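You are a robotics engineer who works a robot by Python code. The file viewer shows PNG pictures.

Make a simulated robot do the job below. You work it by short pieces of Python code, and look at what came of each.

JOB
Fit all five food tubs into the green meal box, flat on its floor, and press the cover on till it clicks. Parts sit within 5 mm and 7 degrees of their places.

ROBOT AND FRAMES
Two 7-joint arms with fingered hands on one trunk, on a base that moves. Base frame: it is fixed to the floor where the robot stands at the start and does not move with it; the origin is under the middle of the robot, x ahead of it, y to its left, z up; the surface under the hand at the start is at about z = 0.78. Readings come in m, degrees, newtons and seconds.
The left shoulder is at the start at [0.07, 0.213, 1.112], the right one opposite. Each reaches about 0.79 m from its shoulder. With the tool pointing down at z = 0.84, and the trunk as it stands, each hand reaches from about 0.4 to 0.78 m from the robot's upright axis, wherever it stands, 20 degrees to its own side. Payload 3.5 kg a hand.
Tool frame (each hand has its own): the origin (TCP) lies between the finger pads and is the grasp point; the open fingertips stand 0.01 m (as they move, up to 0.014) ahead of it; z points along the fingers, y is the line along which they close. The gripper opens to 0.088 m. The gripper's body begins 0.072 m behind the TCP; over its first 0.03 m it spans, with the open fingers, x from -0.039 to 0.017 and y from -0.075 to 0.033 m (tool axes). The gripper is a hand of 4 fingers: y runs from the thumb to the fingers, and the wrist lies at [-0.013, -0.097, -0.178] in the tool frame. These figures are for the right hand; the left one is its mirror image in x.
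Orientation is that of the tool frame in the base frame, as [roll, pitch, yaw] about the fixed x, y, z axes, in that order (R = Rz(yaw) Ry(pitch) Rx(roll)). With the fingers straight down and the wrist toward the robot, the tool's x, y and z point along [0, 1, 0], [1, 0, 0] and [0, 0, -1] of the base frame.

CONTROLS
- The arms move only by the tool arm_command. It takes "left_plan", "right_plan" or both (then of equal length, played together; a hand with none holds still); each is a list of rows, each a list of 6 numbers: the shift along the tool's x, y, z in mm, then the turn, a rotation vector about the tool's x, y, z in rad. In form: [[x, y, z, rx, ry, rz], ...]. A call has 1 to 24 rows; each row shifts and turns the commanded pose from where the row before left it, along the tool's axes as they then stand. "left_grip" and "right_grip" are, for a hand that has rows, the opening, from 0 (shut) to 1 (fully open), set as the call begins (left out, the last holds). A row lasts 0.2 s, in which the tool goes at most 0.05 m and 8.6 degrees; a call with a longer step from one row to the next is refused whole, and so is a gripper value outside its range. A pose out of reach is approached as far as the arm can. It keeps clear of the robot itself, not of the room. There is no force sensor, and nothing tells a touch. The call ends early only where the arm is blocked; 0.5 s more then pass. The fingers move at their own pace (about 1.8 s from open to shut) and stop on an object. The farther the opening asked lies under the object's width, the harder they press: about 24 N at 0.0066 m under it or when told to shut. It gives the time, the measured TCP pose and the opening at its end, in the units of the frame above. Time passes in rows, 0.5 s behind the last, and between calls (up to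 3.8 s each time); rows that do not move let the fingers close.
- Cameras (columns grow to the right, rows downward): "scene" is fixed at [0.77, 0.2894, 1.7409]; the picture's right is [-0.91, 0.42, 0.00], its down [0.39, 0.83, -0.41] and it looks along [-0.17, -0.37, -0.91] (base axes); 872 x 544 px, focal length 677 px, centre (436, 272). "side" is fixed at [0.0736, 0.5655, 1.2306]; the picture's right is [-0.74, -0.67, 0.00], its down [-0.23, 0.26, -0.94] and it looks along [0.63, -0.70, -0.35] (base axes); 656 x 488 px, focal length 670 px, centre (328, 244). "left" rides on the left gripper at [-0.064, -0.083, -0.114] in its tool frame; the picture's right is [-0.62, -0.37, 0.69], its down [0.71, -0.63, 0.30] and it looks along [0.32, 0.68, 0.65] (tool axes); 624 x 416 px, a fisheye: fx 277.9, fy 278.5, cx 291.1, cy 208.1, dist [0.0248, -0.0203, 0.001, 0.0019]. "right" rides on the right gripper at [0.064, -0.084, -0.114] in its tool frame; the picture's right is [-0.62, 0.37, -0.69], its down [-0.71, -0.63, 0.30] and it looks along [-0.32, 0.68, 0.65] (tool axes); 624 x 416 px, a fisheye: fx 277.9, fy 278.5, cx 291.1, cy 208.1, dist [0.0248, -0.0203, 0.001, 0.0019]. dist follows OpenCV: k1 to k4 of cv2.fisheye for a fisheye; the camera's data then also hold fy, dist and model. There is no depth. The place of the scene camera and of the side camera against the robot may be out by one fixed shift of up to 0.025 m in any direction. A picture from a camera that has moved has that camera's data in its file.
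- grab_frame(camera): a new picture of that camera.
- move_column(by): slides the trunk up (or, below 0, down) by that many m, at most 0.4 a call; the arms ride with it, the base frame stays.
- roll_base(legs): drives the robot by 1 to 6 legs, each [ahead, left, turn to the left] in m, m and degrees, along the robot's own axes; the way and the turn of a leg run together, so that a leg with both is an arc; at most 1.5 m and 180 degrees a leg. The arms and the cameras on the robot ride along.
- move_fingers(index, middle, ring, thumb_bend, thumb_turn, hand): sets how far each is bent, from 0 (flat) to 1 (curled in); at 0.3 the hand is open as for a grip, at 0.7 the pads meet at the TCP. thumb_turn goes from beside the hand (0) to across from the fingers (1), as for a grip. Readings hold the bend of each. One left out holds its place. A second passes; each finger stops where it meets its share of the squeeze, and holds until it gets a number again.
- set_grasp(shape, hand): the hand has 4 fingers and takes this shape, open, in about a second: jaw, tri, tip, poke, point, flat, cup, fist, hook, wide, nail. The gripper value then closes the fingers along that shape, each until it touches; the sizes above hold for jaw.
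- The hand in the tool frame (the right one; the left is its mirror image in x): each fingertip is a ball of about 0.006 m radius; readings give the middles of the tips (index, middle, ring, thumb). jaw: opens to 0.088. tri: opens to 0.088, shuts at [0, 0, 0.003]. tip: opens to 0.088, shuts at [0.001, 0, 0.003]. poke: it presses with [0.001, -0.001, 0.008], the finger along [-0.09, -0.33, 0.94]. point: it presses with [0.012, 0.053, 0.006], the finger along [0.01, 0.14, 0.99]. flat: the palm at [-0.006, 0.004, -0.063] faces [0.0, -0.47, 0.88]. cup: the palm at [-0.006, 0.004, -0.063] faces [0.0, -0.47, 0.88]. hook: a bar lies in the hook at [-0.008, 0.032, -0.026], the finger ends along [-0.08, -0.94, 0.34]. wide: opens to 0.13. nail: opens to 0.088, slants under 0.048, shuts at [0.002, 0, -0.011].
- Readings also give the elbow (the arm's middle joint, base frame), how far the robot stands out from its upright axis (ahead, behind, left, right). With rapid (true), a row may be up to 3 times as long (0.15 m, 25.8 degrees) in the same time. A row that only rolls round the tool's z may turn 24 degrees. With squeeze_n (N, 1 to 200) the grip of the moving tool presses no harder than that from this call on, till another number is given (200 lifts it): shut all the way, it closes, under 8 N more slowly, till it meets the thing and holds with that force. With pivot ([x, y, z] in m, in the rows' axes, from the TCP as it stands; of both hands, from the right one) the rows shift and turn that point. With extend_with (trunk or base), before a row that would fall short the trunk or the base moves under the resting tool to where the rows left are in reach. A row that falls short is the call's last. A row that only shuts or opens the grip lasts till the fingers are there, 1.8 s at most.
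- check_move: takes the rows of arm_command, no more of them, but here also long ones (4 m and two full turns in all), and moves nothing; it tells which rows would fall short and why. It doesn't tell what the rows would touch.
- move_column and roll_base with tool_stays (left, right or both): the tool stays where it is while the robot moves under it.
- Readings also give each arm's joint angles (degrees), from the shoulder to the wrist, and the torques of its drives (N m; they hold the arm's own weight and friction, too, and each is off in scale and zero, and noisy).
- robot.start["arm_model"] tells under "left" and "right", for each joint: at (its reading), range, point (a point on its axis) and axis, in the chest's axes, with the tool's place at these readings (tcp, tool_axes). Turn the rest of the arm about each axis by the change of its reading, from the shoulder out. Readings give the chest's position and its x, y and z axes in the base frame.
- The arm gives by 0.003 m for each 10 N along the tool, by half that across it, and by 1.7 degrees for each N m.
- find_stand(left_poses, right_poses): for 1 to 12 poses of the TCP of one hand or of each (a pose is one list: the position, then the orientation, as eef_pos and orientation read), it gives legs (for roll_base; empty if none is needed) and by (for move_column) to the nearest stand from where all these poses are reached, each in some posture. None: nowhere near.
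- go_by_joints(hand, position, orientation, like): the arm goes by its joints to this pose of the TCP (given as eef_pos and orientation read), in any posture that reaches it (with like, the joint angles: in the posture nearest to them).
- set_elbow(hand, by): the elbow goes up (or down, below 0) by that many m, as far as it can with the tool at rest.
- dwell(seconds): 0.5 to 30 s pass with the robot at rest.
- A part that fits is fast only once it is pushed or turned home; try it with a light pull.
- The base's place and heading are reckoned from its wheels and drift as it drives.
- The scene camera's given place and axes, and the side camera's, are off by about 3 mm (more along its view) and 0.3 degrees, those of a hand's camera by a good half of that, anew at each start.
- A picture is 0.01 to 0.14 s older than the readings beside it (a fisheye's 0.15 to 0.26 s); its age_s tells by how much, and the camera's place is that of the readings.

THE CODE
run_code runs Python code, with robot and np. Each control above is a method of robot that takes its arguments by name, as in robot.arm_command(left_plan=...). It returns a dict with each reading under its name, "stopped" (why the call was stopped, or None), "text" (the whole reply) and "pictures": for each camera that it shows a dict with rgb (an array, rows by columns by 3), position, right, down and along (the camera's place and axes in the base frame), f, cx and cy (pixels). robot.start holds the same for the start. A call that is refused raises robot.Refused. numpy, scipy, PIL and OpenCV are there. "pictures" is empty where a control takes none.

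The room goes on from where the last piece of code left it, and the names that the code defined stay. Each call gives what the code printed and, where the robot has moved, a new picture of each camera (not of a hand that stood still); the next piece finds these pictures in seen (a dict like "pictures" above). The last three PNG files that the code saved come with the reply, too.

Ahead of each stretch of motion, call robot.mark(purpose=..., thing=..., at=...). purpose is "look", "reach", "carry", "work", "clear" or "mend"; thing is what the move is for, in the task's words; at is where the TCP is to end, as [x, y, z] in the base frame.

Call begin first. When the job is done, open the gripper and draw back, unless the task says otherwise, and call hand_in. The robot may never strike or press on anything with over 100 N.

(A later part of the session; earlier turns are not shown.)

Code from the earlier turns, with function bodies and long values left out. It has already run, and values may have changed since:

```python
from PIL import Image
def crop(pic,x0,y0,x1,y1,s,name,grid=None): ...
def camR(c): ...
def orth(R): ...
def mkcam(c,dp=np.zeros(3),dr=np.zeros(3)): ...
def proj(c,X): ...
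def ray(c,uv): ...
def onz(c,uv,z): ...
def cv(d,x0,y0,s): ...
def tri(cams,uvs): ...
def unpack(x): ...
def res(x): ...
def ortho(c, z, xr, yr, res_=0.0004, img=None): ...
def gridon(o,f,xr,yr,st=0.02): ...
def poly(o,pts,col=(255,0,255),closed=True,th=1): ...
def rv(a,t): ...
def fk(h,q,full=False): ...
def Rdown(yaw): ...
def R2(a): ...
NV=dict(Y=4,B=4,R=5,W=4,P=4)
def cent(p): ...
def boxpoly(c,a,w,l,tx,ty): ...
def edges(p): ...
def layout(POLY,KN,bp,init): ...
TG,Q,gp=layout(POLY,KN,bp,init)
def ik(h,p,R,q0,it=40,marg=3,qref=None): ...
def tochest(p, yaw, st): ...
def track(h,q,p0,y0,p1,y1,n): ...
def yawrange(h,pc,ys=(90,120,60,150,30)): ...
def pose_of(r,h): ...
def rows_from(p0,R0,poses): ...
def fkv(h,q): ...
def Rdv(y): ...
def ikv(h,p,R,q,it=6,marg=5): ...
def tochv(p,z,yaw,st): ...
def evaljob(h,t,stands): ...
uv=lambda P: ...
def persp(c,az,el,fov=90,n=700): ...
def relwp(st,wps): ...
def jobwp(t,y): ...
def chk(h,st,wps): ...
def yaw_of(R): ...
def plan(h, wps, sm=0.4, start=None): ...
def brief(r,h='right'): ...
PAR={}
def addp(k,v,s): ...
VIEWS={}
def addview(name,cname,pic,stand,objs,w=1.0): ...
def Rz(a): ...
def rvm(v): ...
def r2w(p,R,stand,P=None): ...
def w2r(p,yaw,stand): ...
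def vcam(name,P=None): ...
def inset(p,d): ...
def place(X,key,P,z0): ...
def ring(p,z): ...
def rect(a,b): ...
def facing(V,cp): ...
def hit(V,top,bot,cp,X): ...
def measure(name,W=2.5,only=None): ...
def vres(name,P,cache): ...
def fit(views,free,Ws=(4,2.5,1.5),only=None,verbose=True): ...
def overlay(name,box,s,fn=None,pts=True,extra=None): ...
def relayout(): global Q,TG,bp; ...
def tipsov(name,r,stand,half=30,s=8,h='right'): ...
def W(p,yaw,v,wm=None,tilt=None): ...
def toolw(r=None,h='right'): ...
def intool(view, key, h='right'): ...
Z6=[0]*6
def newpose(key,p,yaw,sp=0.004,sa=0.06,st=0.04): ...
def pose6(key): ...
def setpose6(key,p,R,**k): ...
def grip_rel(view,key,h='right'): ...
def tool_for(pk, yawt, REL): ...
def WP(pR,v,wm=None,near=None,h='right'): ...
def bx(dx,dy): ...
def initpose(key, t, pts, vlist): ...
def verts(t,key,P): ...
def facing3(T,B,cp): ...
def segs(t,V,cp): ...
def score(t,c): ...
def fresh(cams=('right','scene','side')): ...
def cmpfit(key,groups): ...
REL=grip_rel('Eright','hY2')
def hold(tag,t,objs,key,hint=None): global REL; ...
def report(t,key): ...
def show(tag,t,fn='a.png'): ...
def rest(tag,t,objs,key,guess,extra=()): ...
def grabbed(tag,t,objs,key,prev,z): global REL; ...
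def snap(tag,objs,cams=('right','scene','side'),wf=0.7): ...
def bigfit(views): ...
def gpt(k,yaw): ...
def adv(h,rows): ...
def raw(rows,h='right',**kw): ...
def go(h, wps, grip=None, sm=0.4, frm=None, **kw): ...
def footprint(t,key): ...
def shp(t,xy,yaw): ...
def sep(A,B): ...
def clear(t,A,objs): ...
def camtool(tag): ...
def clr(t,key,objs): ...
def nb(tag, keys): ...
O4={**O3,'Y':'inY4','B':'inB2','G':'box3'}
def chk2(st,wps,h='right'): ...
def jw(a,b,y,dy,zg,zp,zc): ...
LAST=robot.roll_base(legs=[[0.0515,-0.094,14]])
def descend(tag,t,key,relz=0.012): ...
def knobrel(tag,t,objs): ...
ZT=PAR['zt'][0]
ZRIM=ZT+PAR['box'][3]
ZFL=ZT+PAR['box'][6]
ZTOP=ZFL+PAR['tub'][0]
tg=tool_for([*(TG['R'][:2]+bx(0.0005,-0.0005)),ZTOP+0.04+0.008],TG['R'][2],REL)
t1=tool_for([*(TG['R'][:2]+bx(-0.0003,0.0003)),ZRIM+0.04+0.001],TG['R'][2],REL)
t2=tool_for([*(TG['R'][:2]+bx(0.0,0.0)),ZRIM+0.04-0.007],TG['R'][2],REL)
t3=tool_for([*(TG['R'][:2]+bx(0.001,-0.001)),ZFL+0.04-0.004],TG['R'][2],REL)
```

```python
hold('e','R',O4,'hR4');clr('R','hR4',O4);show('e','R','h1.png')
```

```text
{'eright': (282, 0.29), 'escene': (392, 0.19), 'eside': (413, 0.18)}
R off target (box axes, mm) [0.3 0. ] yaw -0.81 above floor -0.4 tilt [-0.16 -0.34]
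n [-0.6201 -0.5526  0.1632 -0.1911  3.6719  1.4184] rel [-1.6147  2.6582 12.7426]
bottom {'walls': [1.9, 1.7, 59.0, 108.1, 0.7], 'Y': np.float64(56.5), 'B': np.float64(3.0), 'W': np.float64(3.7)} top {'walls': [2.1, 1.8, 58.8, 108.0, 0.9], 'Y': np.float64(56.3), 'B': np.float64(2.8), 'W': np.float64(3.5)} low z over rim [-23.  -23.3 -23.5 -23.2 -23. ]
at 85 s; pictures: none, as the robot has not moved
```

```python
p,R=toolw()
robot.mark(purpose='clear',thing='red food tub',at=[*map(float,p[:2]),0.9])
r=raw([Z6],right_grip=0.38)
g=gpt(PAR['poP0'],108)
robot.mark(purpose='reach',thing='purple food tub',at=[*map(float,g),0.832])
r=go('right',[W([p[0]+0.002,p[1],0.892],95,0.08),W([p[0]+0.05,p[1]+0.01,0.912],97,0.13),W([*g,0.90],108,0.15),W([*g,0.862],108,0.06)],frm='cmd')
```

```text
t 86.3 stopped None pos [0.591, -0.0414, 0.8566] [178.5, -1.1, 95.3] w 0.0391 
 tips [[0.0076, 0.0217, 0.0029], [-0.0076, 0.0229, 0.0038], [-0.0217, -0.0062, -0.047], [0.0015, -0.0292, 0.002]] 
 q [146.4, 24.3, -45.8, 139.3, -29.3, 32.8, -31.7] tau [6.0, -4.55, -1.29, 0.51, 0.3, -0.49, -0.09] elbow [0.4611, -0.0501, 1.3191] chest [0.0901, 0.1525, 1.1127]
 meas-cmd [2.  1.2 1.  0.4 0.2 0.2]
t 91.1 stopped None pos [0.9071, 0.0511, 0.8599] [-180.0, -0.4, 108.0] w 0.0331 
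 tips [[0.0076, 0.0217, 0.0029], [-0.0076, 0.0229, 0.0038], [-0.0217, -0.0062, -0.047], [0.0, -0.0241, 0.0029]] 
 q [104.7, 26.0, -17.6, 41.0, -21.7, -23.4, 1.0] tau [16.7, -2.27, -0.48, -5.11, -0.01, 0.33, -0.02] elbow [0.5455, 0.0049, 1.1505] chest [0.0915, 0.1531, 1.1127]
 meas-cmd [ 1.8 -1.2 -2.1  0.4  0.1  0.1]
at 91 s; pictures: scene, right, side
```

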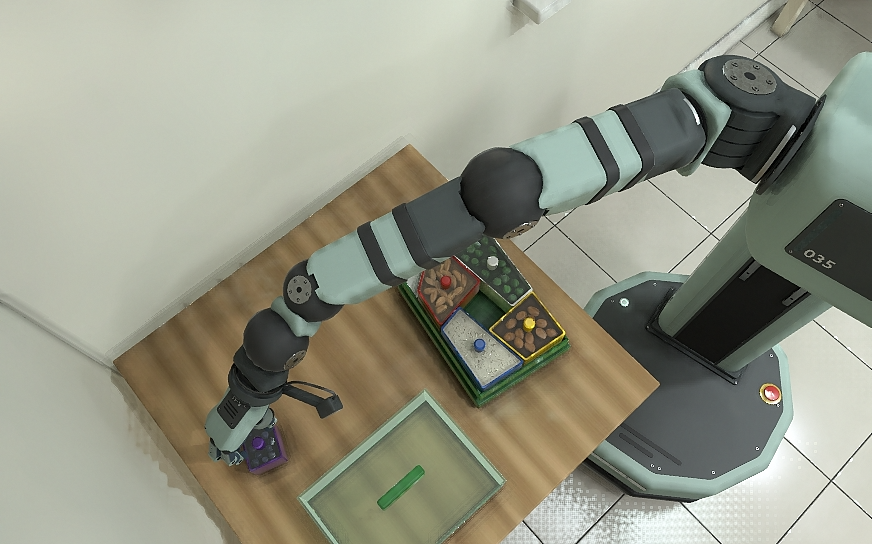

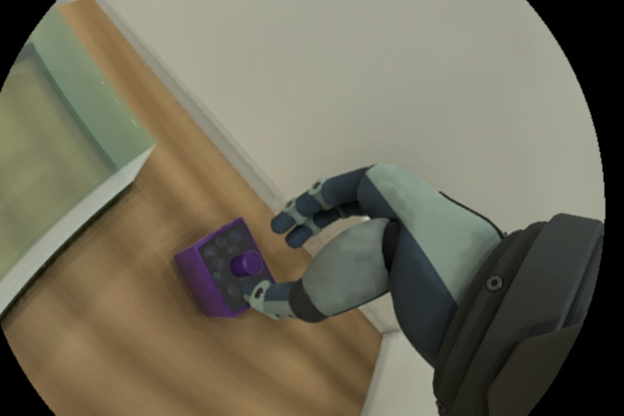

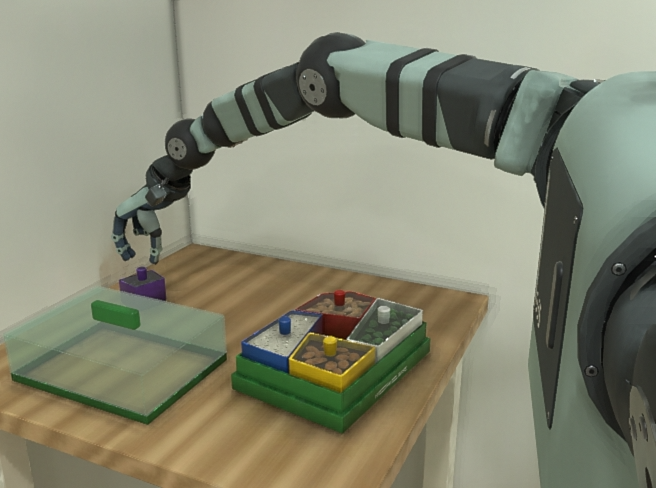

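```python
rest('f','R',O4,'inR1',PAR['hR4'][:3]);O4['R']='inR1'
for t in 'YBWR': report(t,O4[t])
pt,Rt=camtool('f');print('tool by camera',pt,'by reading',toolw()[0],'knob in tool',Rt.T@(verts('P','poP0',PAR)['kt'].mean(0)-pt))
print(clear('P',shp('P',TG['P'][:2],TG['P'][2]),O4))
overlay('fright',(60,100,360,400),3,'b.png');
```

```text
{'fright': (94, 0.29), 'fscene': (375, 0.2), 'fside': (410, 0.19)}
R off target (box axes, mm) [-2.4  0.4] yaw -1.9
n [-0.2415 -0.1727  0.0838 -1.5295  0.0941  1.1157]
Y off target (box axes, mm) [ 0.3 -0.5] yaw 1.44
B off target (box axes, mm) [0.2 0.5] yaw 0.68
W off target (box axes, mm) [-1.3 -1. ] yaw 0.04
R off target (box axes, mm) [-2.4  0.4] yaw -1.9
tool by camera [0.9072 0.0519 0.86  ] by reading [0.9074 0.0521 0.8599] knob in tool [0.0008 0.0003 0.0216]
{'walls': [67.6, 68.1, 44.0, 69.0, 43.4], 'Y': np.float64(1.9), 'B': np.float64(2.5), 'R': np.float64(0.4), 'W': np.float64(3.5)}
at 91 s; pictures: b.png
```

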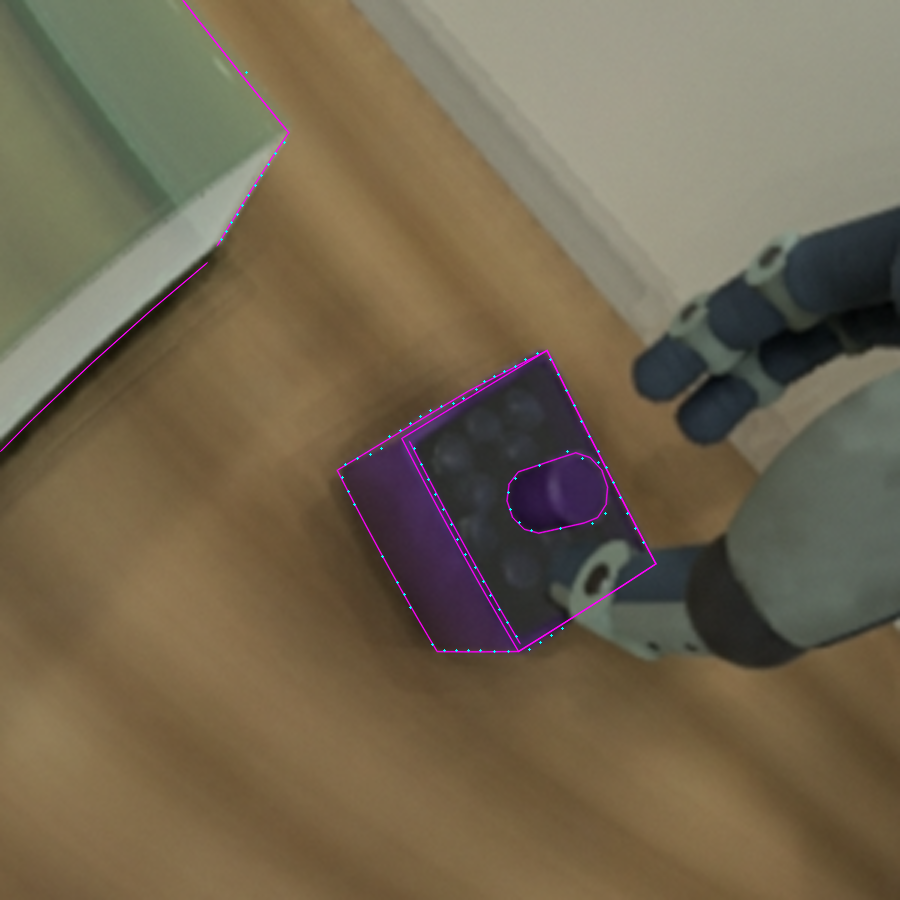

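```python
r=descend('f','P','poP0',0.0135)
```

```text
t 92.4 stopped None pos [0.9059, 0.0544, 0.8324] [179.7, 0.0, 108.1] w 0.0331 
 tips [[0.0076, 0.0217, 0.0029], [-0.0076, 0.0229, 0.0038], [-0.0217, -0.0062, -0.047], [0.0, -0.0241, 0.0029]] 
 q [100.6, 26.0, -16.2, 39.3, -20.9, -20.9, 1.0] tau [16.3, -1.15, -0.58, -4.72, 0.02, 0.35, -0.04] elbow [0.5489, 0.0055, 1.1359] chest [0.0915, 0.1531, 1.1127]
 meas-cmd [ 1.   1.6 -0.4  0.4 -0.2  0.4]
at 92 s; pictures: scene, right, side
```

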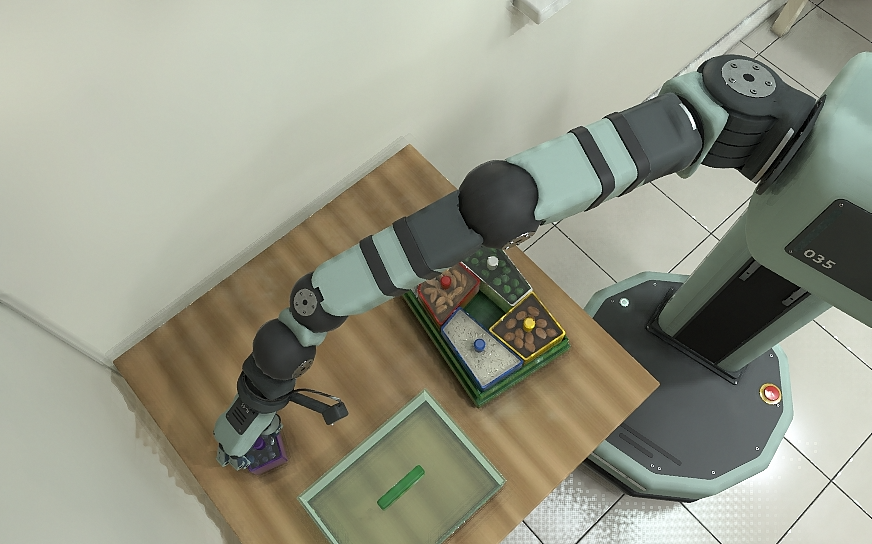

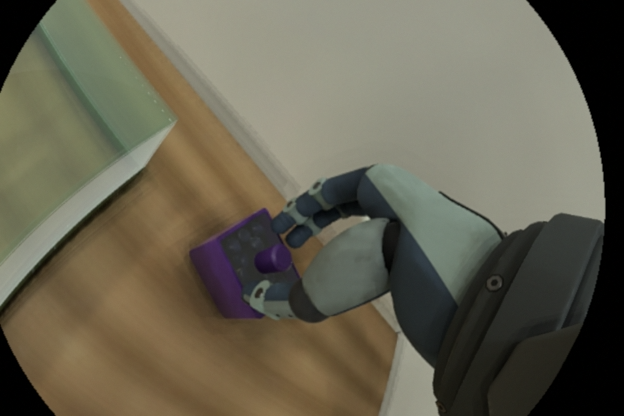

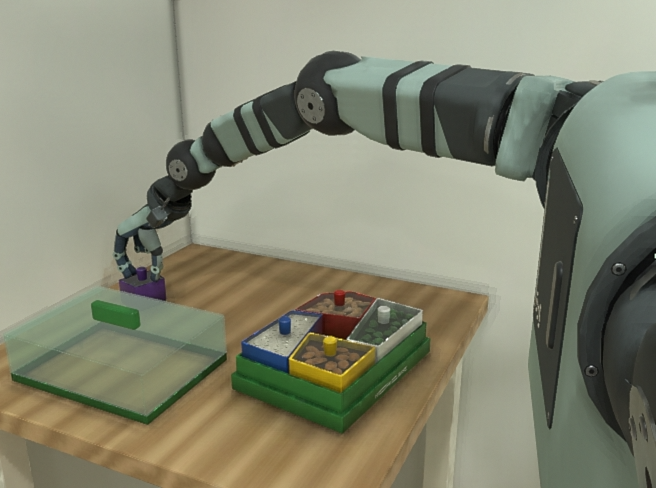

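```python
k=knobrel('g','P',O4)
def best(t,objs,x0):
    from scipy.optimize import minimize
    def f(x):
        A=shp(t,TG[t][:2]+bx(*x[:2]/1000),TG[t][2]+x[2]);g=np.array([sep(A,footprint(k,key)) for k,key in objs.items() if k in NV and k!=t])*1000
        return np.log(np.exp(-2*g).sum())
    s=minimize(f,x0,method='Nelder-Mead',options=dict(initial_simplex=np.array(x0)+np.vstack([np.zeros(3),np.eye(3)])));print(s.x,clear(t,shp(t,TG[t][:2]+bx(*s.x[:2]/1000),TG[t][2]+s.x[2]),objs));return s.x
bP=best('P',O4,[0,0,0])
```

```text
{'gright': (90, 0.52)}
knob base in tool [-2.4856 -0.1024 14.7786] n [-0.031  -0.1569  2.2073 -0.9411 -1.8815  0.2931]
[-1.55    0.227  -0.4254] {'walls': [68.8, 68.4, 42.6, 68.9, 45.1], 'Y': np.float64(1.2), 'B': np.float64(3.7), 'R': np.float64(1.2), 'W': np.float64(2.2)}
at 92 s; pictures: none, as the robot has not moved
```

```python
r=raw([[-1.5,-1,1.5,0,0,0],Z6,Z6],right_grip=0.05,squeeze_n=12)
grabbed('h','P',O4,'hP1','poP0',ZT)
assert abs(REL[0][0]+0.001)<0.004 and LAST['right_gripper_width']<0.018
PT_=TG['P'][:2]+bx(*bP[:2]/1000);PY_=TG['P'][2]+bP[2]
tg=tool_for([*PT_,ZTOP+0.04+0.010],PY_,REL);print(tg[0],yaw_of(tg[1]))
p,R=toolw()
robot.mark(purpose='carry',thing='purple food tub',at=[*map(float,PT_),0.856])
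r=go('right',[W(p+[-0.004,0,0.025],104,0.08,42),W(p+[-0.07,-0.008,0.09],72,0.14,42),WP((tg[0]+[0,0,0.018],tg[1]),0.14,42,near=-45),WP(tg,0.05,near=-45)],frm='cmd',sm=0.35)
```

```text
t 93.4 stopped None pos [0.9043, 0.0523, 0.8317] [179.8, 0.0, 108.1] w 0.018 
 tips [[0.007, 0.0099, 0.0017], [-0.0074, 0.011, 0.0019], [-0.0212, -0.0059, -0.048], [0.0006, -0.0113, 0.0003]] 
 q [100.8, 26.1, -16.4, 40.1, -21.1, -20.5, 0.8] tau [15.26, -0.7, -0.4, -5.19, 0.03, 0.24, 0.0] elbow [0.5469, 0.005, 1.1343] chest [0.0912, 0.1532, 1.1127]
 meas-cmd [-0.1  1.3  0.4  0.4 -0.1  0.4]
{'hright': (96, 0.31), 'hscene': (359, 0.21), 'hside': (410, 0.2)}
P off target (box axes, mm) [355.5  -3.2] yaw 153.62 above floor -24.7 tilt [-1.44  0.  ]
n [ 0.0486  0.1842  0.2546 -0.4714 -1.0039  1.5529] rel [-1.1826 -0.9343 13.0955]
Traceback (most recent call last):
  File "code82", line 4, in <module>
    assert abs(REL[0][0]+0.001)<0.004 and LAST['right_gripper_width']<0.018
           ^^^^^^^^^^^^^^^^^^^^^^^^^^^^^^^^^^^^^^^^^^^^^^^^^^^^^^^^^^^^^^^^
AssertionError
at 93 s; pictures: scene, right, side
```

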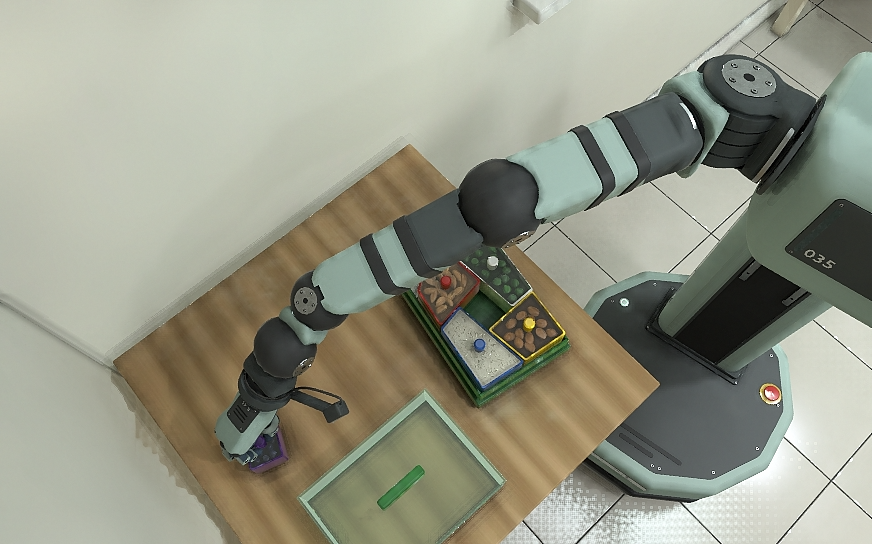

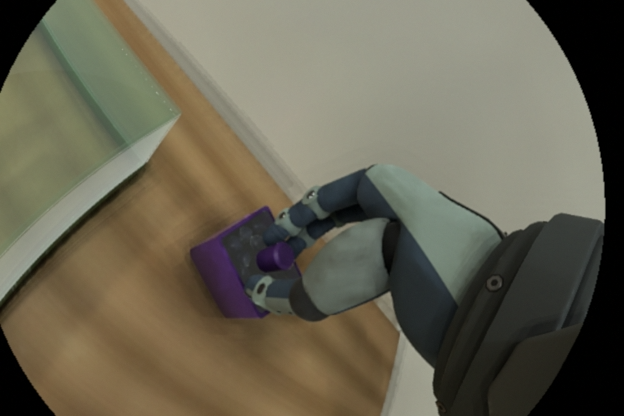

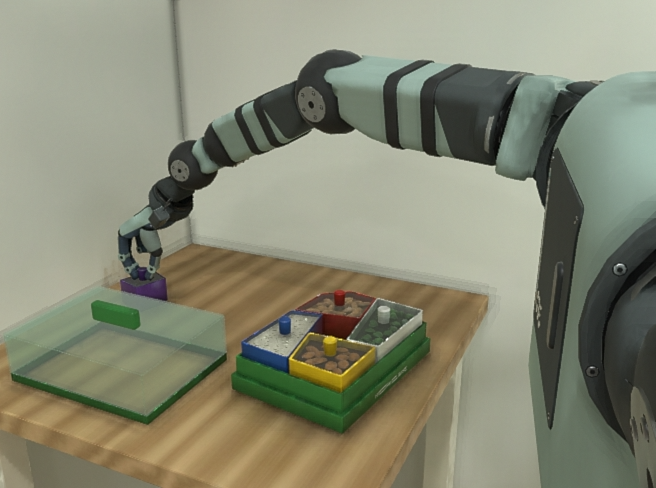

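```python
hold('i','P',O4,'hP2');nb('i',['inR1','hP2']);clr('P','hP2',O4);show('i','P','h1.png');bP=best('P',O4,[0,0,0])
```

```text
{'iright': (97, 0.34), 'iscene': (362, 0.21), 'iside': (409, 0.2)}
P off target (box axes, mm) [355.4  -3.2] yaw 153.66 above floor -24.6 tilt [-1.63 -0.01]
n [ 0.0916  0.2058  0.2308 -0.4913 -1.0434  1.5813] rel [-1.135  -0.9932 13.0346]
R off target (box axes, mm) [-2.6  0.5] yaw -1.78
P off target (box axes, mm) [355.3  -3.1] yaw 153.71 above floor -24.4 tilt [-1.72 -0.04]
bottom {'walls': [-187.6, 63.2, 400.7, 73.3, -312.0], 'Y': np.float64(317.3), 'B': np.float64(256.6), 'R': np.float64(260.0), 'W': np.float64(340.0)} top {'walls': [-186.9, 64.3, 400.8, 72.2, -312.1], 'Y': np.float64(317.2), 'B': np.float64(256.7), 'R': np.float64(260.1), 'W': np.float64(340.4)} low z over rim [-46.3 -46.6 -48.  -48. ]
[-1.5966  0.261  -0.4254] {'walls': [68.8, 68.5, 42.5, 68.9, 45.2], 'Y': np.float64(1.2), 'B': np.float64(3.7), 'R': np.float64(1.2), 'W': np.float64(2.2)}
at 93 s; pictures: none, as the robot has not moved
```

```python
a=crop(seen['right'],200,190,340,330,5,None);b=crop(VIEWS['bright']['pic'],200,190,340,330,5,None);c=crop(seen['side'],110,235,180,305,10,None)
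Image.fromarray(np.hstack([a,b,c])).save('a.png');print(LAST['right_bend'])
```

```text
[0.68, 0.67, 0.96, 0.62, 1.0]
at 93 s; pictures: none, as the robot has not moved
```

View /workdir/runs/start0/a.png

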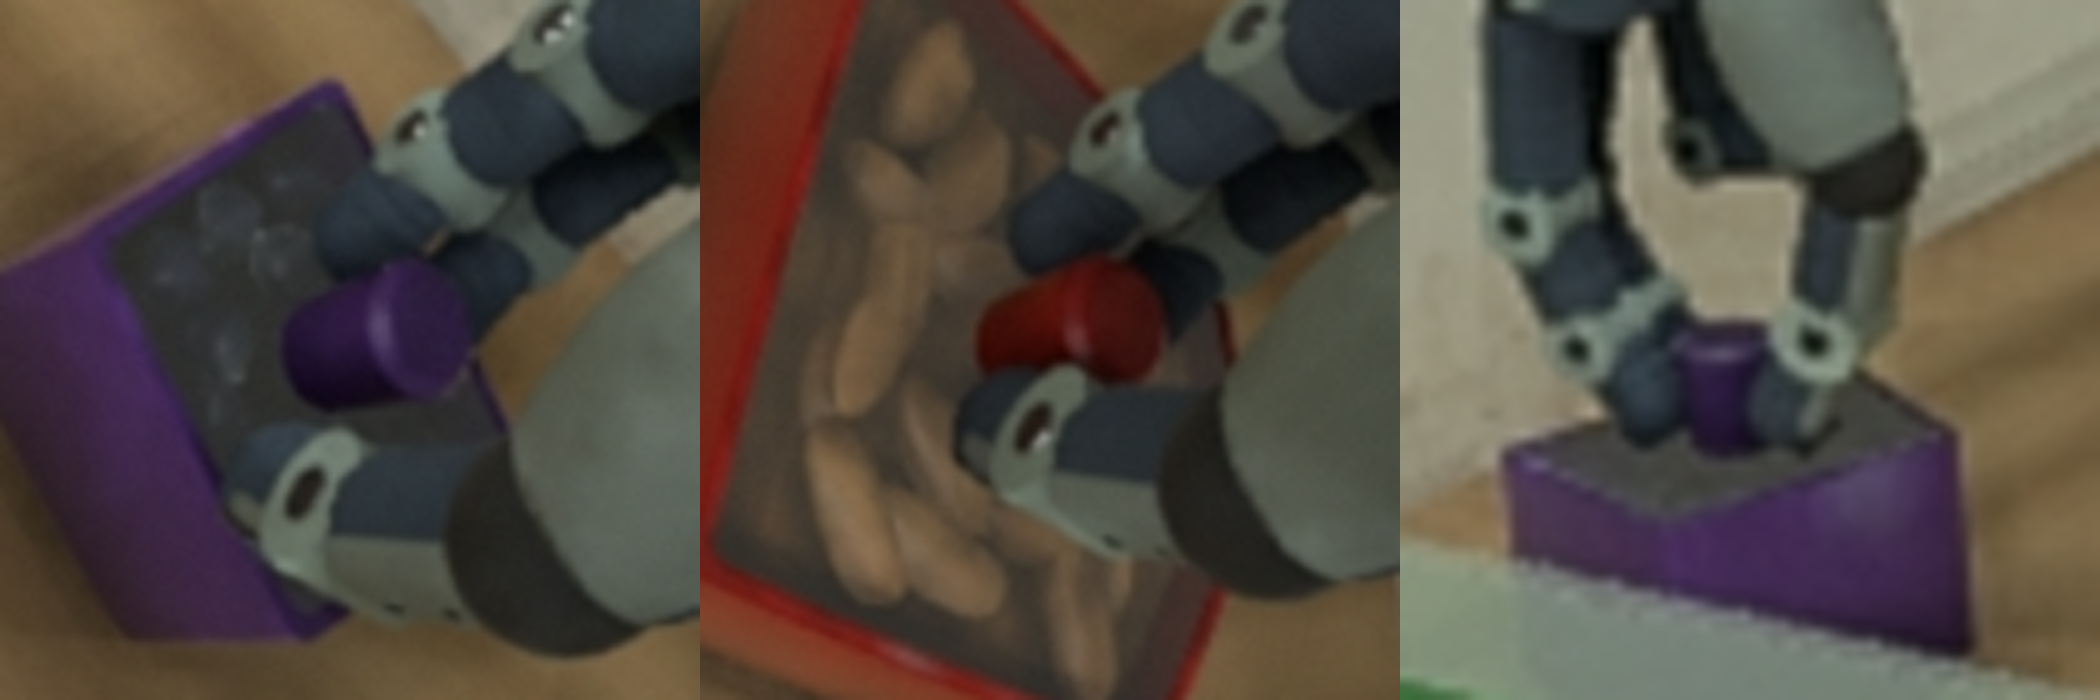

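```python
r=raw([Z6])
grabbed('h','P',O4,'hP1','poP0',ZT)
assert abs(REL[0][0]+0.001)<0.004 and LAST['right_gripper_width']<0.015
PT_=TG['P'][:2]+bx(*bP[:2]/1000);PY_=TG['P'][2]+bP[2]
tg=tool_for([*PT_,ZTOP+0.04+0.010],PY_,REL);print(tg[0],yaw_of(tg[1]))
p,R=toolw()
robot.mark(purpose='carry',thing='purple food tub',at=[*map(float,PT_),0.856])
r=go('right',[W(p+[-0.004,0,0.025],104,0.08,42),W(p+[-0.07,-0.008,0.09],72,0.14,42),WP((tg[0]+[0,0,0.018],tg[1]),0.14,42,near=-45),WP(tg,0.05,near=-45)],frm='cmd',sm=0.35)
hold('i','P',O4,'hP2');nb('i',['inR1','hP2']);clr('P','hP2',O4);show('i','P','h1.png');bP=best('P',O4,[0,0,0])
```

```text
t 94.1 stopped None pos [0.9058, 0.0531, 0.8312] [179.7, 0.0, 108.1] w 0.0142 
 tips [[0.0077, 0.0103, 0.0028], [-0.0073, 0.01, 0.0022], [-0.0213, -0.0059, -0.0516], [-0.0005, -0.0105, 0.001]] 
 q [100.7, 26.1, -16.4, 39.8, -21.1, -20.5, 0.8] tau [15.49, -1.29, -1.34, -3.77, 0.09, 0.03, -0.03] elbow [0.548, 0.006, 1.1332] chest [0.0911, 0.1533, 1.1127]
 meas-cmd [ 1.4  2.1 -0.1  0.4 -0.2  0.4]
{'hright': (91, 0.24), 'hscene': (355, 0.19), 'hside': (413, 0.2)}
P off target (box axes, mm) [356.4  -3.6] yaw 153.7 above floor -23.3 tilt [-1.42 -0.16]
n [ 0.1862  0.0517 -0.0268 -0.0713 -0.4976  0.6195] rel [-1.8152 -1.7804 10.8703]
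[0.55   0.0054 0.9061] -45.92808691453026
t 99.9 stopped None pos [0.5496, 0.0063, 0.9037] [179.6, -1.2, -45.7] w 0.0102 
 tips [[0.0062, 0.009, 0.0025], [-0.008, 0.0093, 0.0018], [-0.0217, -0.0029, -0.0551], [0.0, -0.0108, 0.0022]] 
 q [140.9, 15.1, 2.5, 112.8, 48.3, -55.2, 127.7] tau [11.29, -2.66, 0.56, -2.48, 0.64, -0.31, -0.02] elbow [0.4647, 0.0311, 1.314] chest [0.0903, 0.152, 1.1107]
 meas-cmd [-0.   1.5 -2.4  0.3 -0.   0.3]
{'iright': (270, 0.35), 'iscene': (246, 0.17), 'iside': (374, 0.19)}
P off target (box axes, mm) [-2.9 -2.4] yaw 2.18 above floor 47.6 tilt [1.67 0.83]
n [-0.3472 -1.645   0.8256 -4.6015  0.1737 -0.2598] rel [-0.6844  0.1415 13.3056]
R off target (box axes, mm) [-2.   0.2] yaw -1.61
P off target (box axes, mm) [-2.9 -2.5] yaw 2.26 above floor 47.6 tilt [1.68 0.84]
bottom {'walls': [69.2, 66.2, 39.8, 69.8, 45.9], 'Y': np.float64(3.2), 'B': np.float64(5.7), 'R': np.float64(-0.4), 'W': np.float64(-1.2)} top {'walls': [68.0, 65.0, 40.2, 71.0, 45.5], 'Y': np.float64(4.4), 'B': np.float64(5.7), 'R': np.float64(-1.6), 'W': np.float64(-1.0)} low z over rim [25.8 25.6 24.  24. ]
[-1.3241  0.0537 -0.4254] {'walls': [68.5, 68.3, 42.8, 69.1, 44.9], 'Y': np.float64(1.4), 'B': np.float64(3.5), 'R': np.float64(1.4), 'W': np.float64(2.4)}
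at 100 s; pictures: scene, right, side
```

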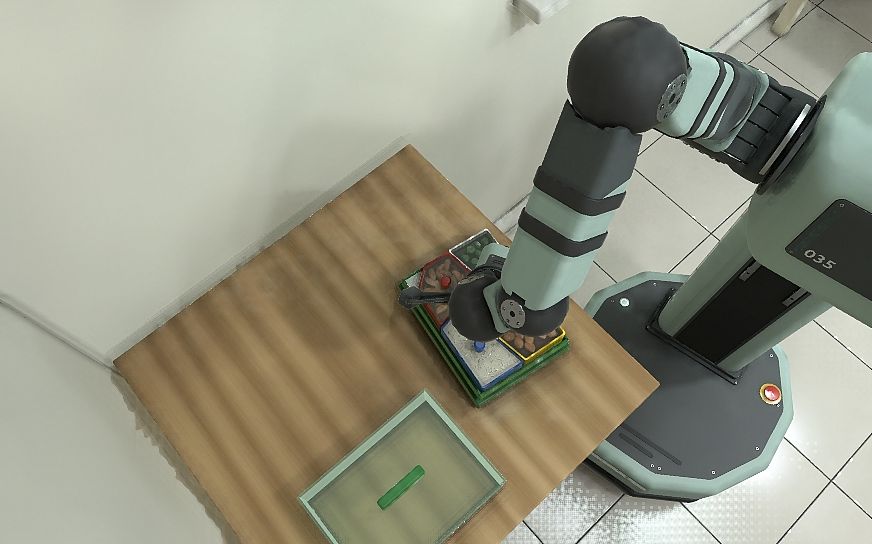

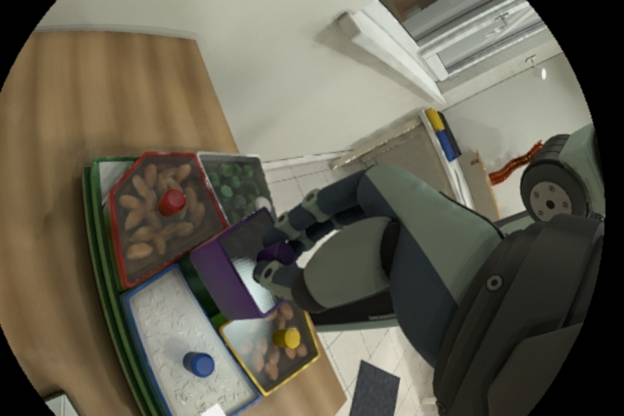

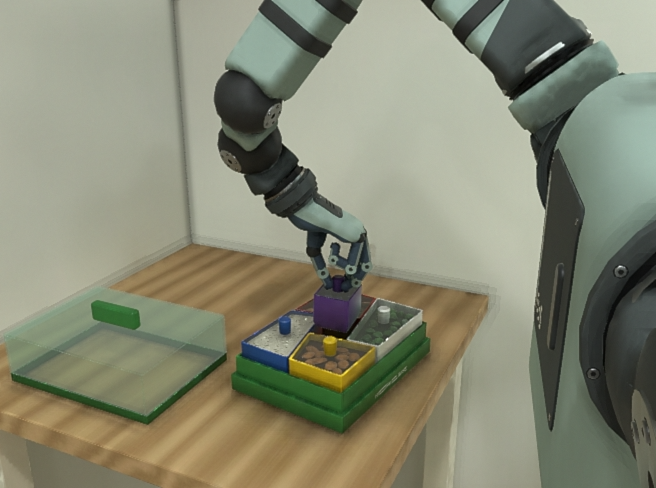

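View /workdir/runs/start0/h1.png

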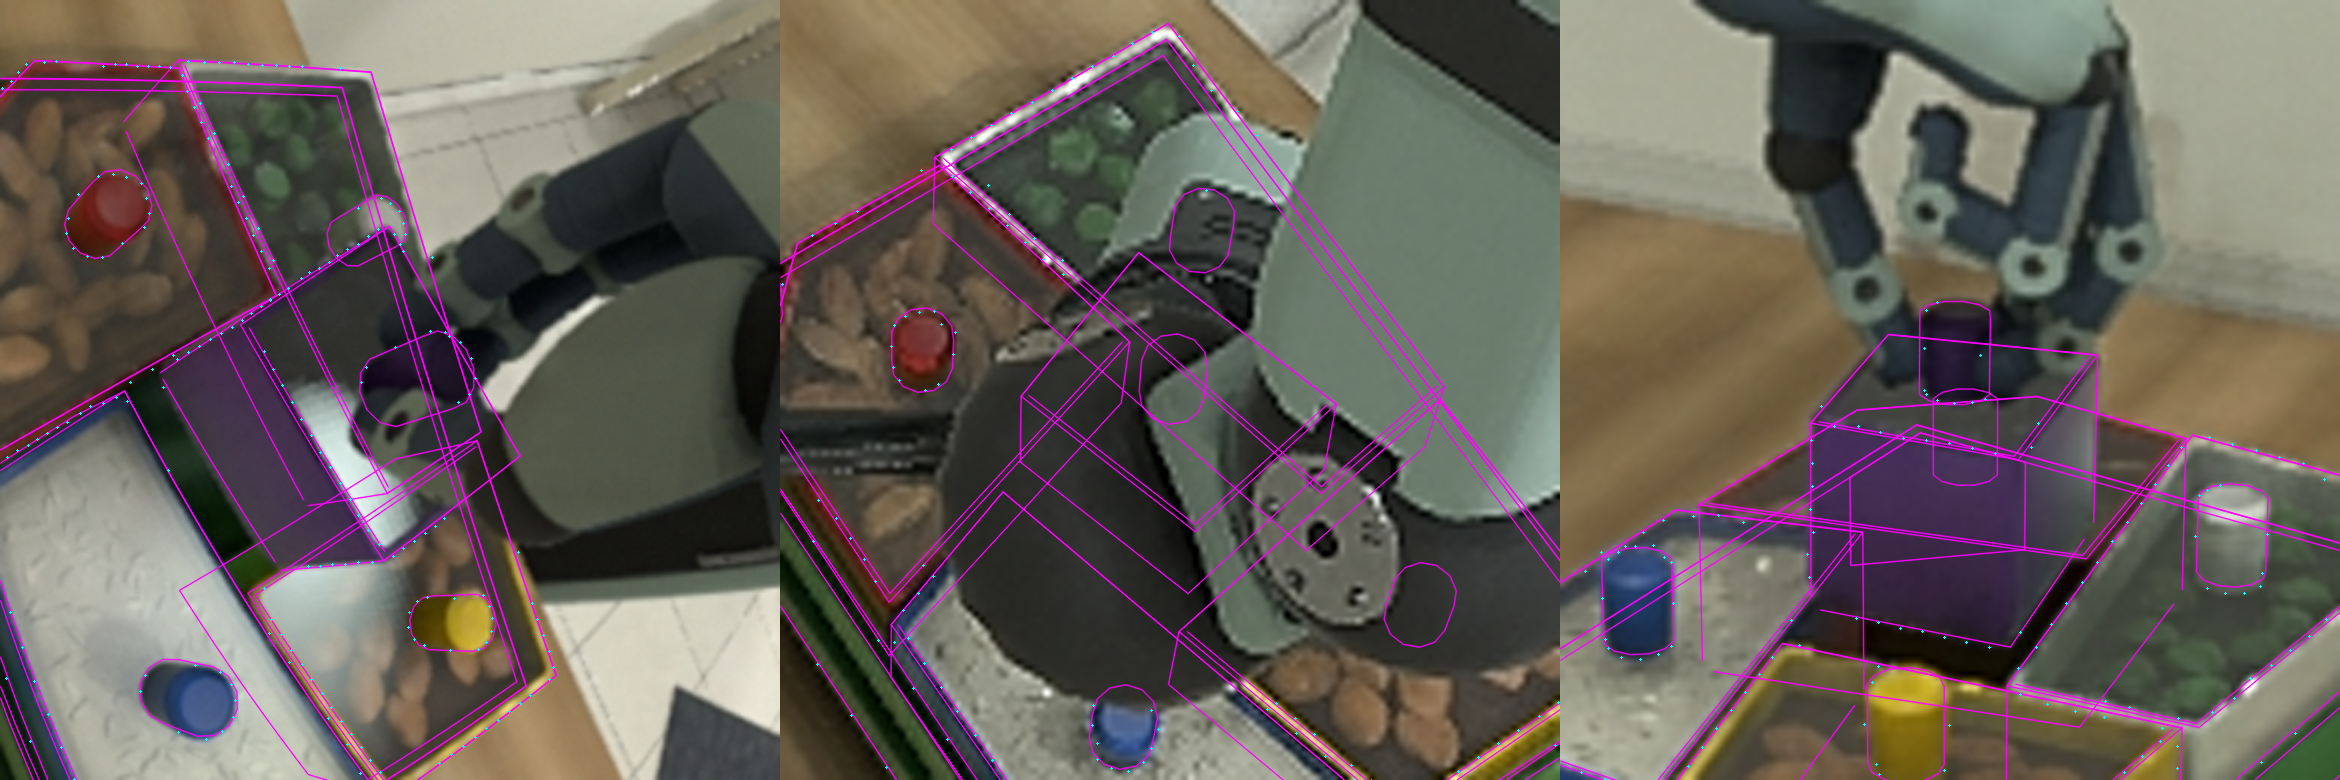

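```python
PT_=TG['P'][:2]+bx(-0.001,0.0002);PY_=TG['P'][2]-0.3
t1=tool_for([*PT_,ZTOP+0.04+0.002],PY_,REL)
r=go('right',[WP(t1,0.012,8)],sm=0.3,frm=camtool('i'))
hold('j','P',O4,'hP3');clr('P','hP3',O4);show('j','P','h1.png')
```

```text
t 101.0 stopped None pos [0.5525, 0.0087, 0.9005] [179.0, -2.9, -48.3] w 0.0102 
 tips [[0.0062, 0.009, 0.0025], [-0.008, 0.0093, 0.0018], [-0.0217, -0.0029, -0.0551], [0.0, -0.0108, 0.0022]] 
 q [139.4, 15.0, 3.5, 111.5, 48.9, -55.7, 131.0] tau [11.64, -1.92, 0.76, -2.02, 0.76, -0.29, 0.04] elbow [0.4687, 0.0344, 1.3085] chest [0.0903, 0.1521, 1.1107]
 meas-cmd [ 1.6  0.6 -1.5  0.3  0.   0.2]
{'jright': (262, 0.3), 'jscene': (238, 0.16), 'jside': (378, 0.18)}
P off target (box axes, mm) [ 0.3 -1. ] yaw -0.23 above floor 44.0 tilt [-0.63 -1.81]
n [-0.7996 -0.6063 -1.0558 -0.0068  0.0762  5.0567] rel [ 0.5141  0.8164 11.8583]
bottom {'walls': [65.5, 66.6, 45.4, 70.7, 42.1], 'Y': np.float64(3.6), 'B': np.float64(1.4), 'R': np.float64(-1.0), 'W': np.float64(4.6)} top {'walls': [66.7, 67.2, 44.3, 70.1, 43.3], 'Y': np.float64(2.8), 'B': np.float64(2.4), 'R': np.float64(-0.1), 'W': np.float64(3.6)} low z over rim [20.1 21.2 22.3 21.2]
at 101 s; pictures: scene, right, side
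```

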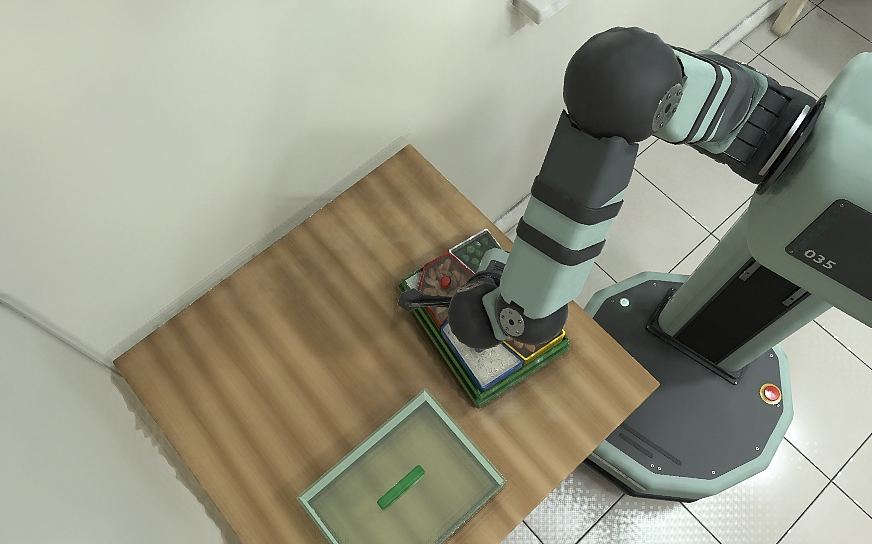

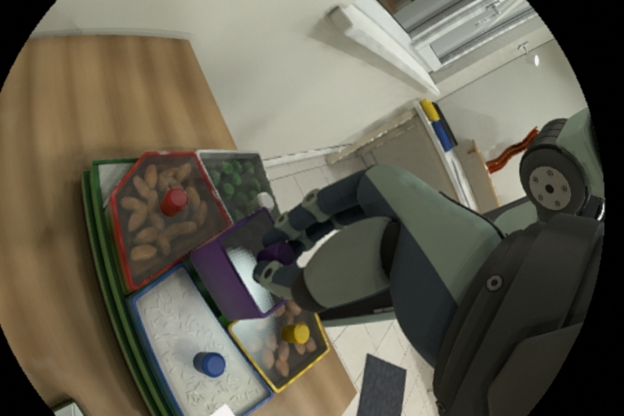

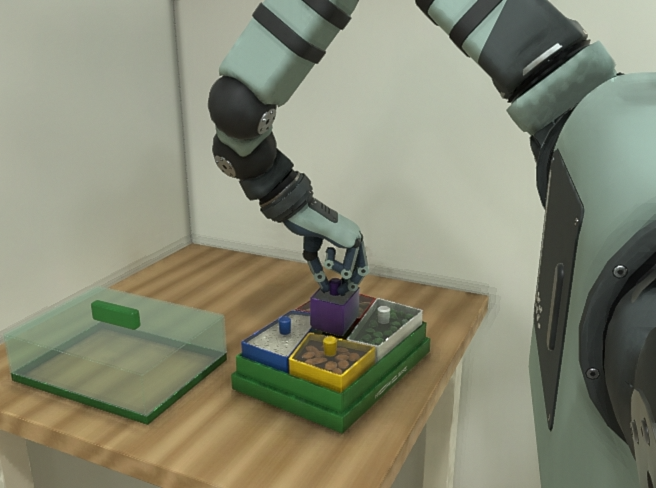

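```python
p,R=camtool('j');Rn=rvm(np.radians([0.3,0.9,0]))@R
r=go('right',[WP((p+[*bx(-0.0012,0.001),-0.002],Rn),0.008),WP((p+[*bx(-0.0012,0.001),-0.018],Rn),0.022)],sm=0.25,frm=(p,R))
hold('k','P',O4,'hP4');clr('P','hP4',O4);show('k','P','h1.png')
```

```text
t 102.5 stopped None pos [0.5499, 0.01, 0.8824] [178.5, -2.1, -48.5] w 0.0102 
 tips [[0.0062, 0.009, 0.0025], [-0.008, 0.0093, 0.0018], [-0.0217, -0.0029, -0.0551], [-0.0002, -0.0112, 0.0025]] 
 q [136.4, 16.0, 4.0, 110.8, 47.9, -54.1, 131.9] tau [12.72, -2.3, 0.74, -2.25, 0.64, -0.32, 0.02] elbow [0.4821, 0.037, 1.2967] chest [0.0904, 0.152, 1.1107]
 meas-cmd [ 0.3  1.2 -1.6  0.3  0.  -0. ]
{'kright': (258, 0.38), 'kscene': (242, 0.15), 'kside': (377, 0.18)}
P off target (box axes, mm) [-1.7  0.2] yaw 0.29 above floor 26.6 tilt [-1.61 -1.25]
n [-0.0594 -1.4293  2.8971 -4.2384  2.5855  0.2417] rel [ 0.2546  0.1954 15.4162]
bottom {'walls': [67.7, 67.1, 42.8, 69.9, 44.4], 'Y': np.float64(2.8), 'B': np.float64(3.8), 'R': np.float64(0.1), 'W': np.float64(2.1)} top {'walls': [69.0, 68.3, 42.1, 68.7, 45.1], 'Y': np.float64(1.5), 'B': np.float64(4.2), 'R': np.float64(1.5), 'W': np.float64(1.7)} low z over rim [2.6 3.2 4.8 4.5]
at 103 s; pictures: scene, right, side
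```

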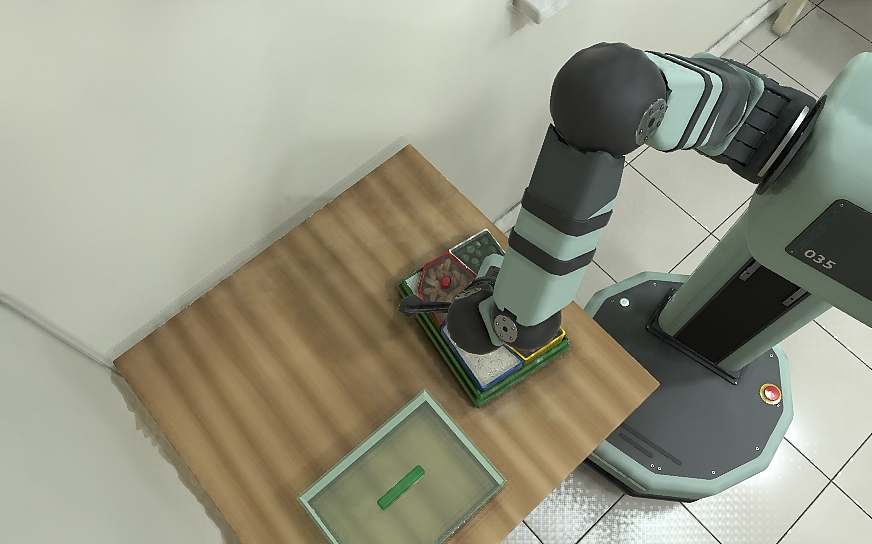

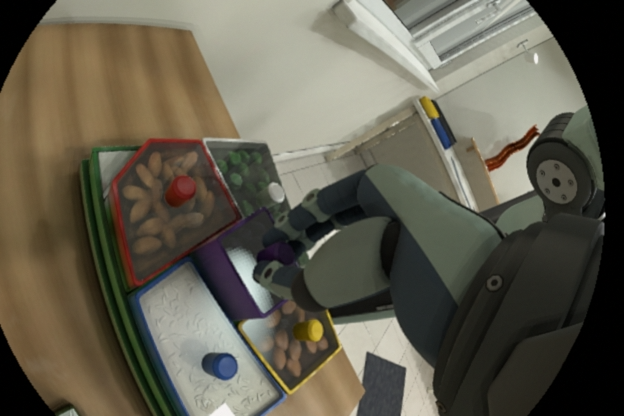

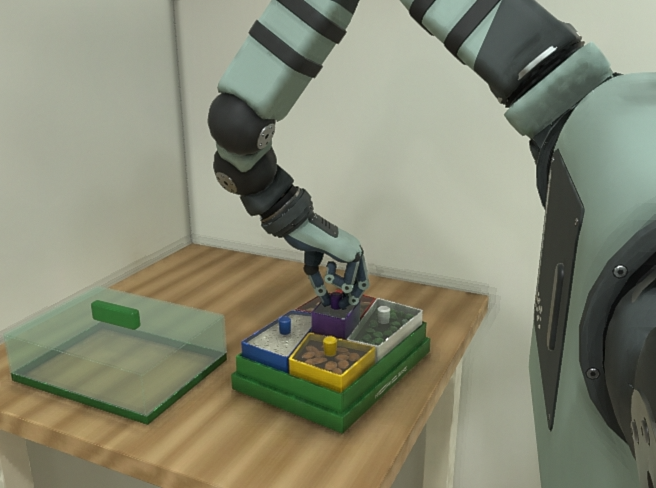

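```python
p,R=camtool('k');Rn=rvm(np.radians([0.8,0.6,0]))@R
r=go('right',[WP((p+[*bx(0.0007,0.0),-0.028],Rn),0.03)],sm=0.3,frm=(p,R))
hold('l','P',O4,'hP5');clr('P','hP5',O4);show('l','P','h1.png')
```

```text
t 104.5 stopped None pos [0.5506, 0.01, 0.8558] [178.7, -1.0, -48.4] w 0.0098 
 tips [[0.0072, 0.0076, 0.0031], [-0.0072, 0.0091, 0.003], [-0.0217, -0.0029, -0.0551], [-0.0002, -0.0112, 0.0025]] 
 q [131.8, 17.5, 4.5, 109.0, 46.2, -51.7, 132.7] tau [10.95, -2.61, 0.46, -2.19, 0.35, -0.08, -0.03] elbow [0.4958, 0.0363, 1.2763] chest [0.0898, 0.1522, 1.1108]
 meas-cmd [ 0.3  1.1 -0.2  0.5  0.   0.1]
{'lright': (214, 0.48), 'lscene': (236, 0.17), 'lside': (366, 0.19)}
P off target (box axes, mm) [-1.6  1.6] yaw 2.03 above floor 0.5 tilt [1.93 3.97]
n [-0.1001 -1.1381  0.961  -2.2213  0.4901  2.1249] rel [-0.9082  0.3786 12.6986]
bottom {'walls': [73.0, 70.8, 39.3, 65.3, 46.8], 'Y': np.float64(-1.4), 'B': np.float64(5.4), 'R': np.float64(4.3), 'W': np.float64(-0.5)} top {'walls': [70.1, 69.2, 41.7, 66.9, 44.4], 'Y': np.float64(0.6), 'B': np.float64(3.5), 'R': np.float64(2.0), 'W': np.float64(1.4)} low z over rim [-19.5 -21.9 -24.7 -22.7]
at 104 s; pictures: scene, right, side
```

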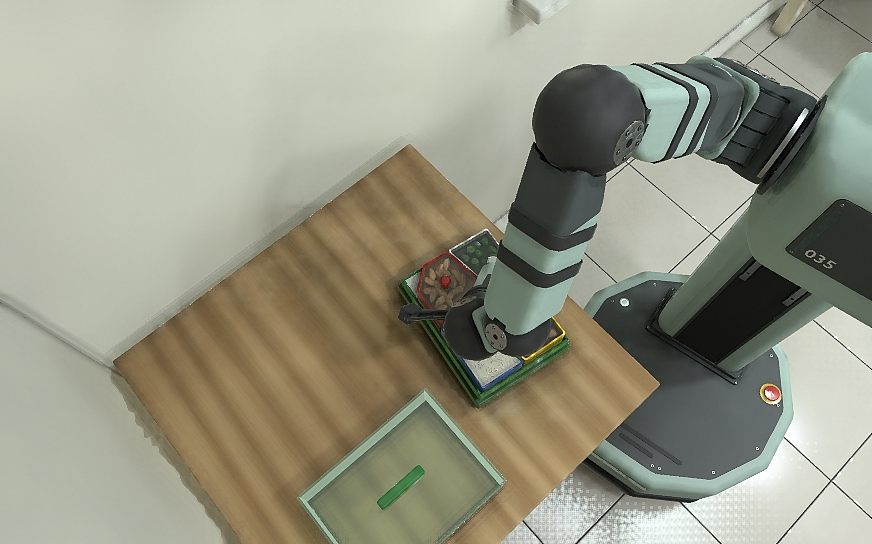

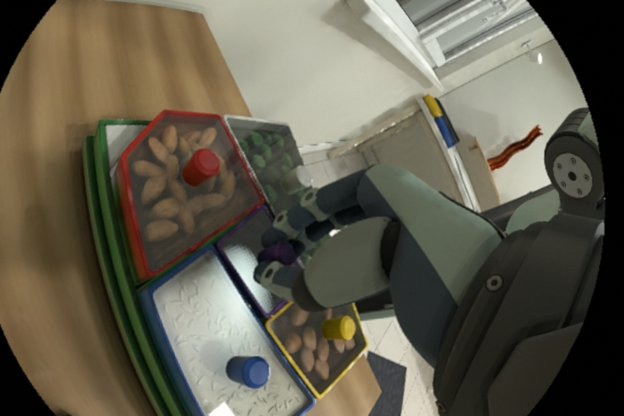

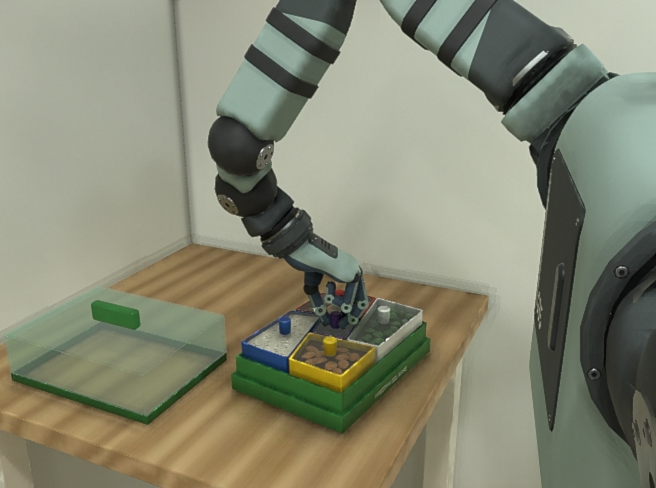

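```python
p,R=toolw()
robot.mark(purpose='clear',thing='purple food tub',at=[*map(float,p[:2]),0.92])
r=raw([Z6,[0,0,-2,0,0,0],[0,0,-2,0,0,0]],right_grip=0.36)
cy=np.degrees(PAR['cov0'][2])+90;print(cy,PAR['cov0'],PAR['cov'])
g=PAR['cov0'][:2]
robot.mark(purpose='reach',thing='cover',at=[*map(float,g),0.86])
r=go('right',[W([*p[:2],0.895],-48,0.07),W([p[0]+0.03,p[1]+0.025,0.935],-38,0.12),W([*g,0.93],cy,0.14),W([*g,0.895],cy,0.06)],frm='cmd')
```

```text
t 106.6 stopped None pos [0.5512, 0.0093, 0.8572] [178.7, -1.0, -48.4] w 0.0295 
 tips [[0.0066, 0.0213, 0.0046], [-0.0073, 0.0207, 0.0036], [-0.0213, -0.0061, -0.0472], [0.0002, -0.0204, 0.0016]] 
 q [132.2, 17.4, 4.4, 109.1, 46.3, -52.0, 132.5] tau [12.51, -2.35, 0.68, -1.97, 0.64, -0.36, -0.03] elbow [0.4941, 0.0321, 1.2796] chest [0.0901, 0.152, 1.1107]
 meas-cmd [ 0.8  0.3 -2.8  0.5  0.   0.1]
16.10381427570894 [ 0.7577  0.1867 -1.2897] [0.0798 0.1072 0.0646 0.0108 0.0339 0.0052 0.0255]
t 110.9 stopped None pos [0.7586, 0.1869, 0.8941] [-179.8, -0.3, 16.1] w 0.0295 
 tips [[0.0066, 0.0213, 0.0046], [-0.007, 0.0217, 0.0041], [-0.0211, -0.0061, -0.0464], [-0.0004, -0.0233, 0.0032]] 
 q [110.3, -14.7, -17.3, 55.1, 32.8, -64.4, 79.6] tau [17.61, 1.04, -2.78, -4.38, 0.67, 0.01, -0.02] elbow [0.4645, 0.1912, 1.1851] chest [0.0901, 0.1535, 1.1111]
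 meas-cmd [ 1.1  1.  -0.9  0.3 -0.2  0.1]
at 111 s; pictures: scene, right, side
```

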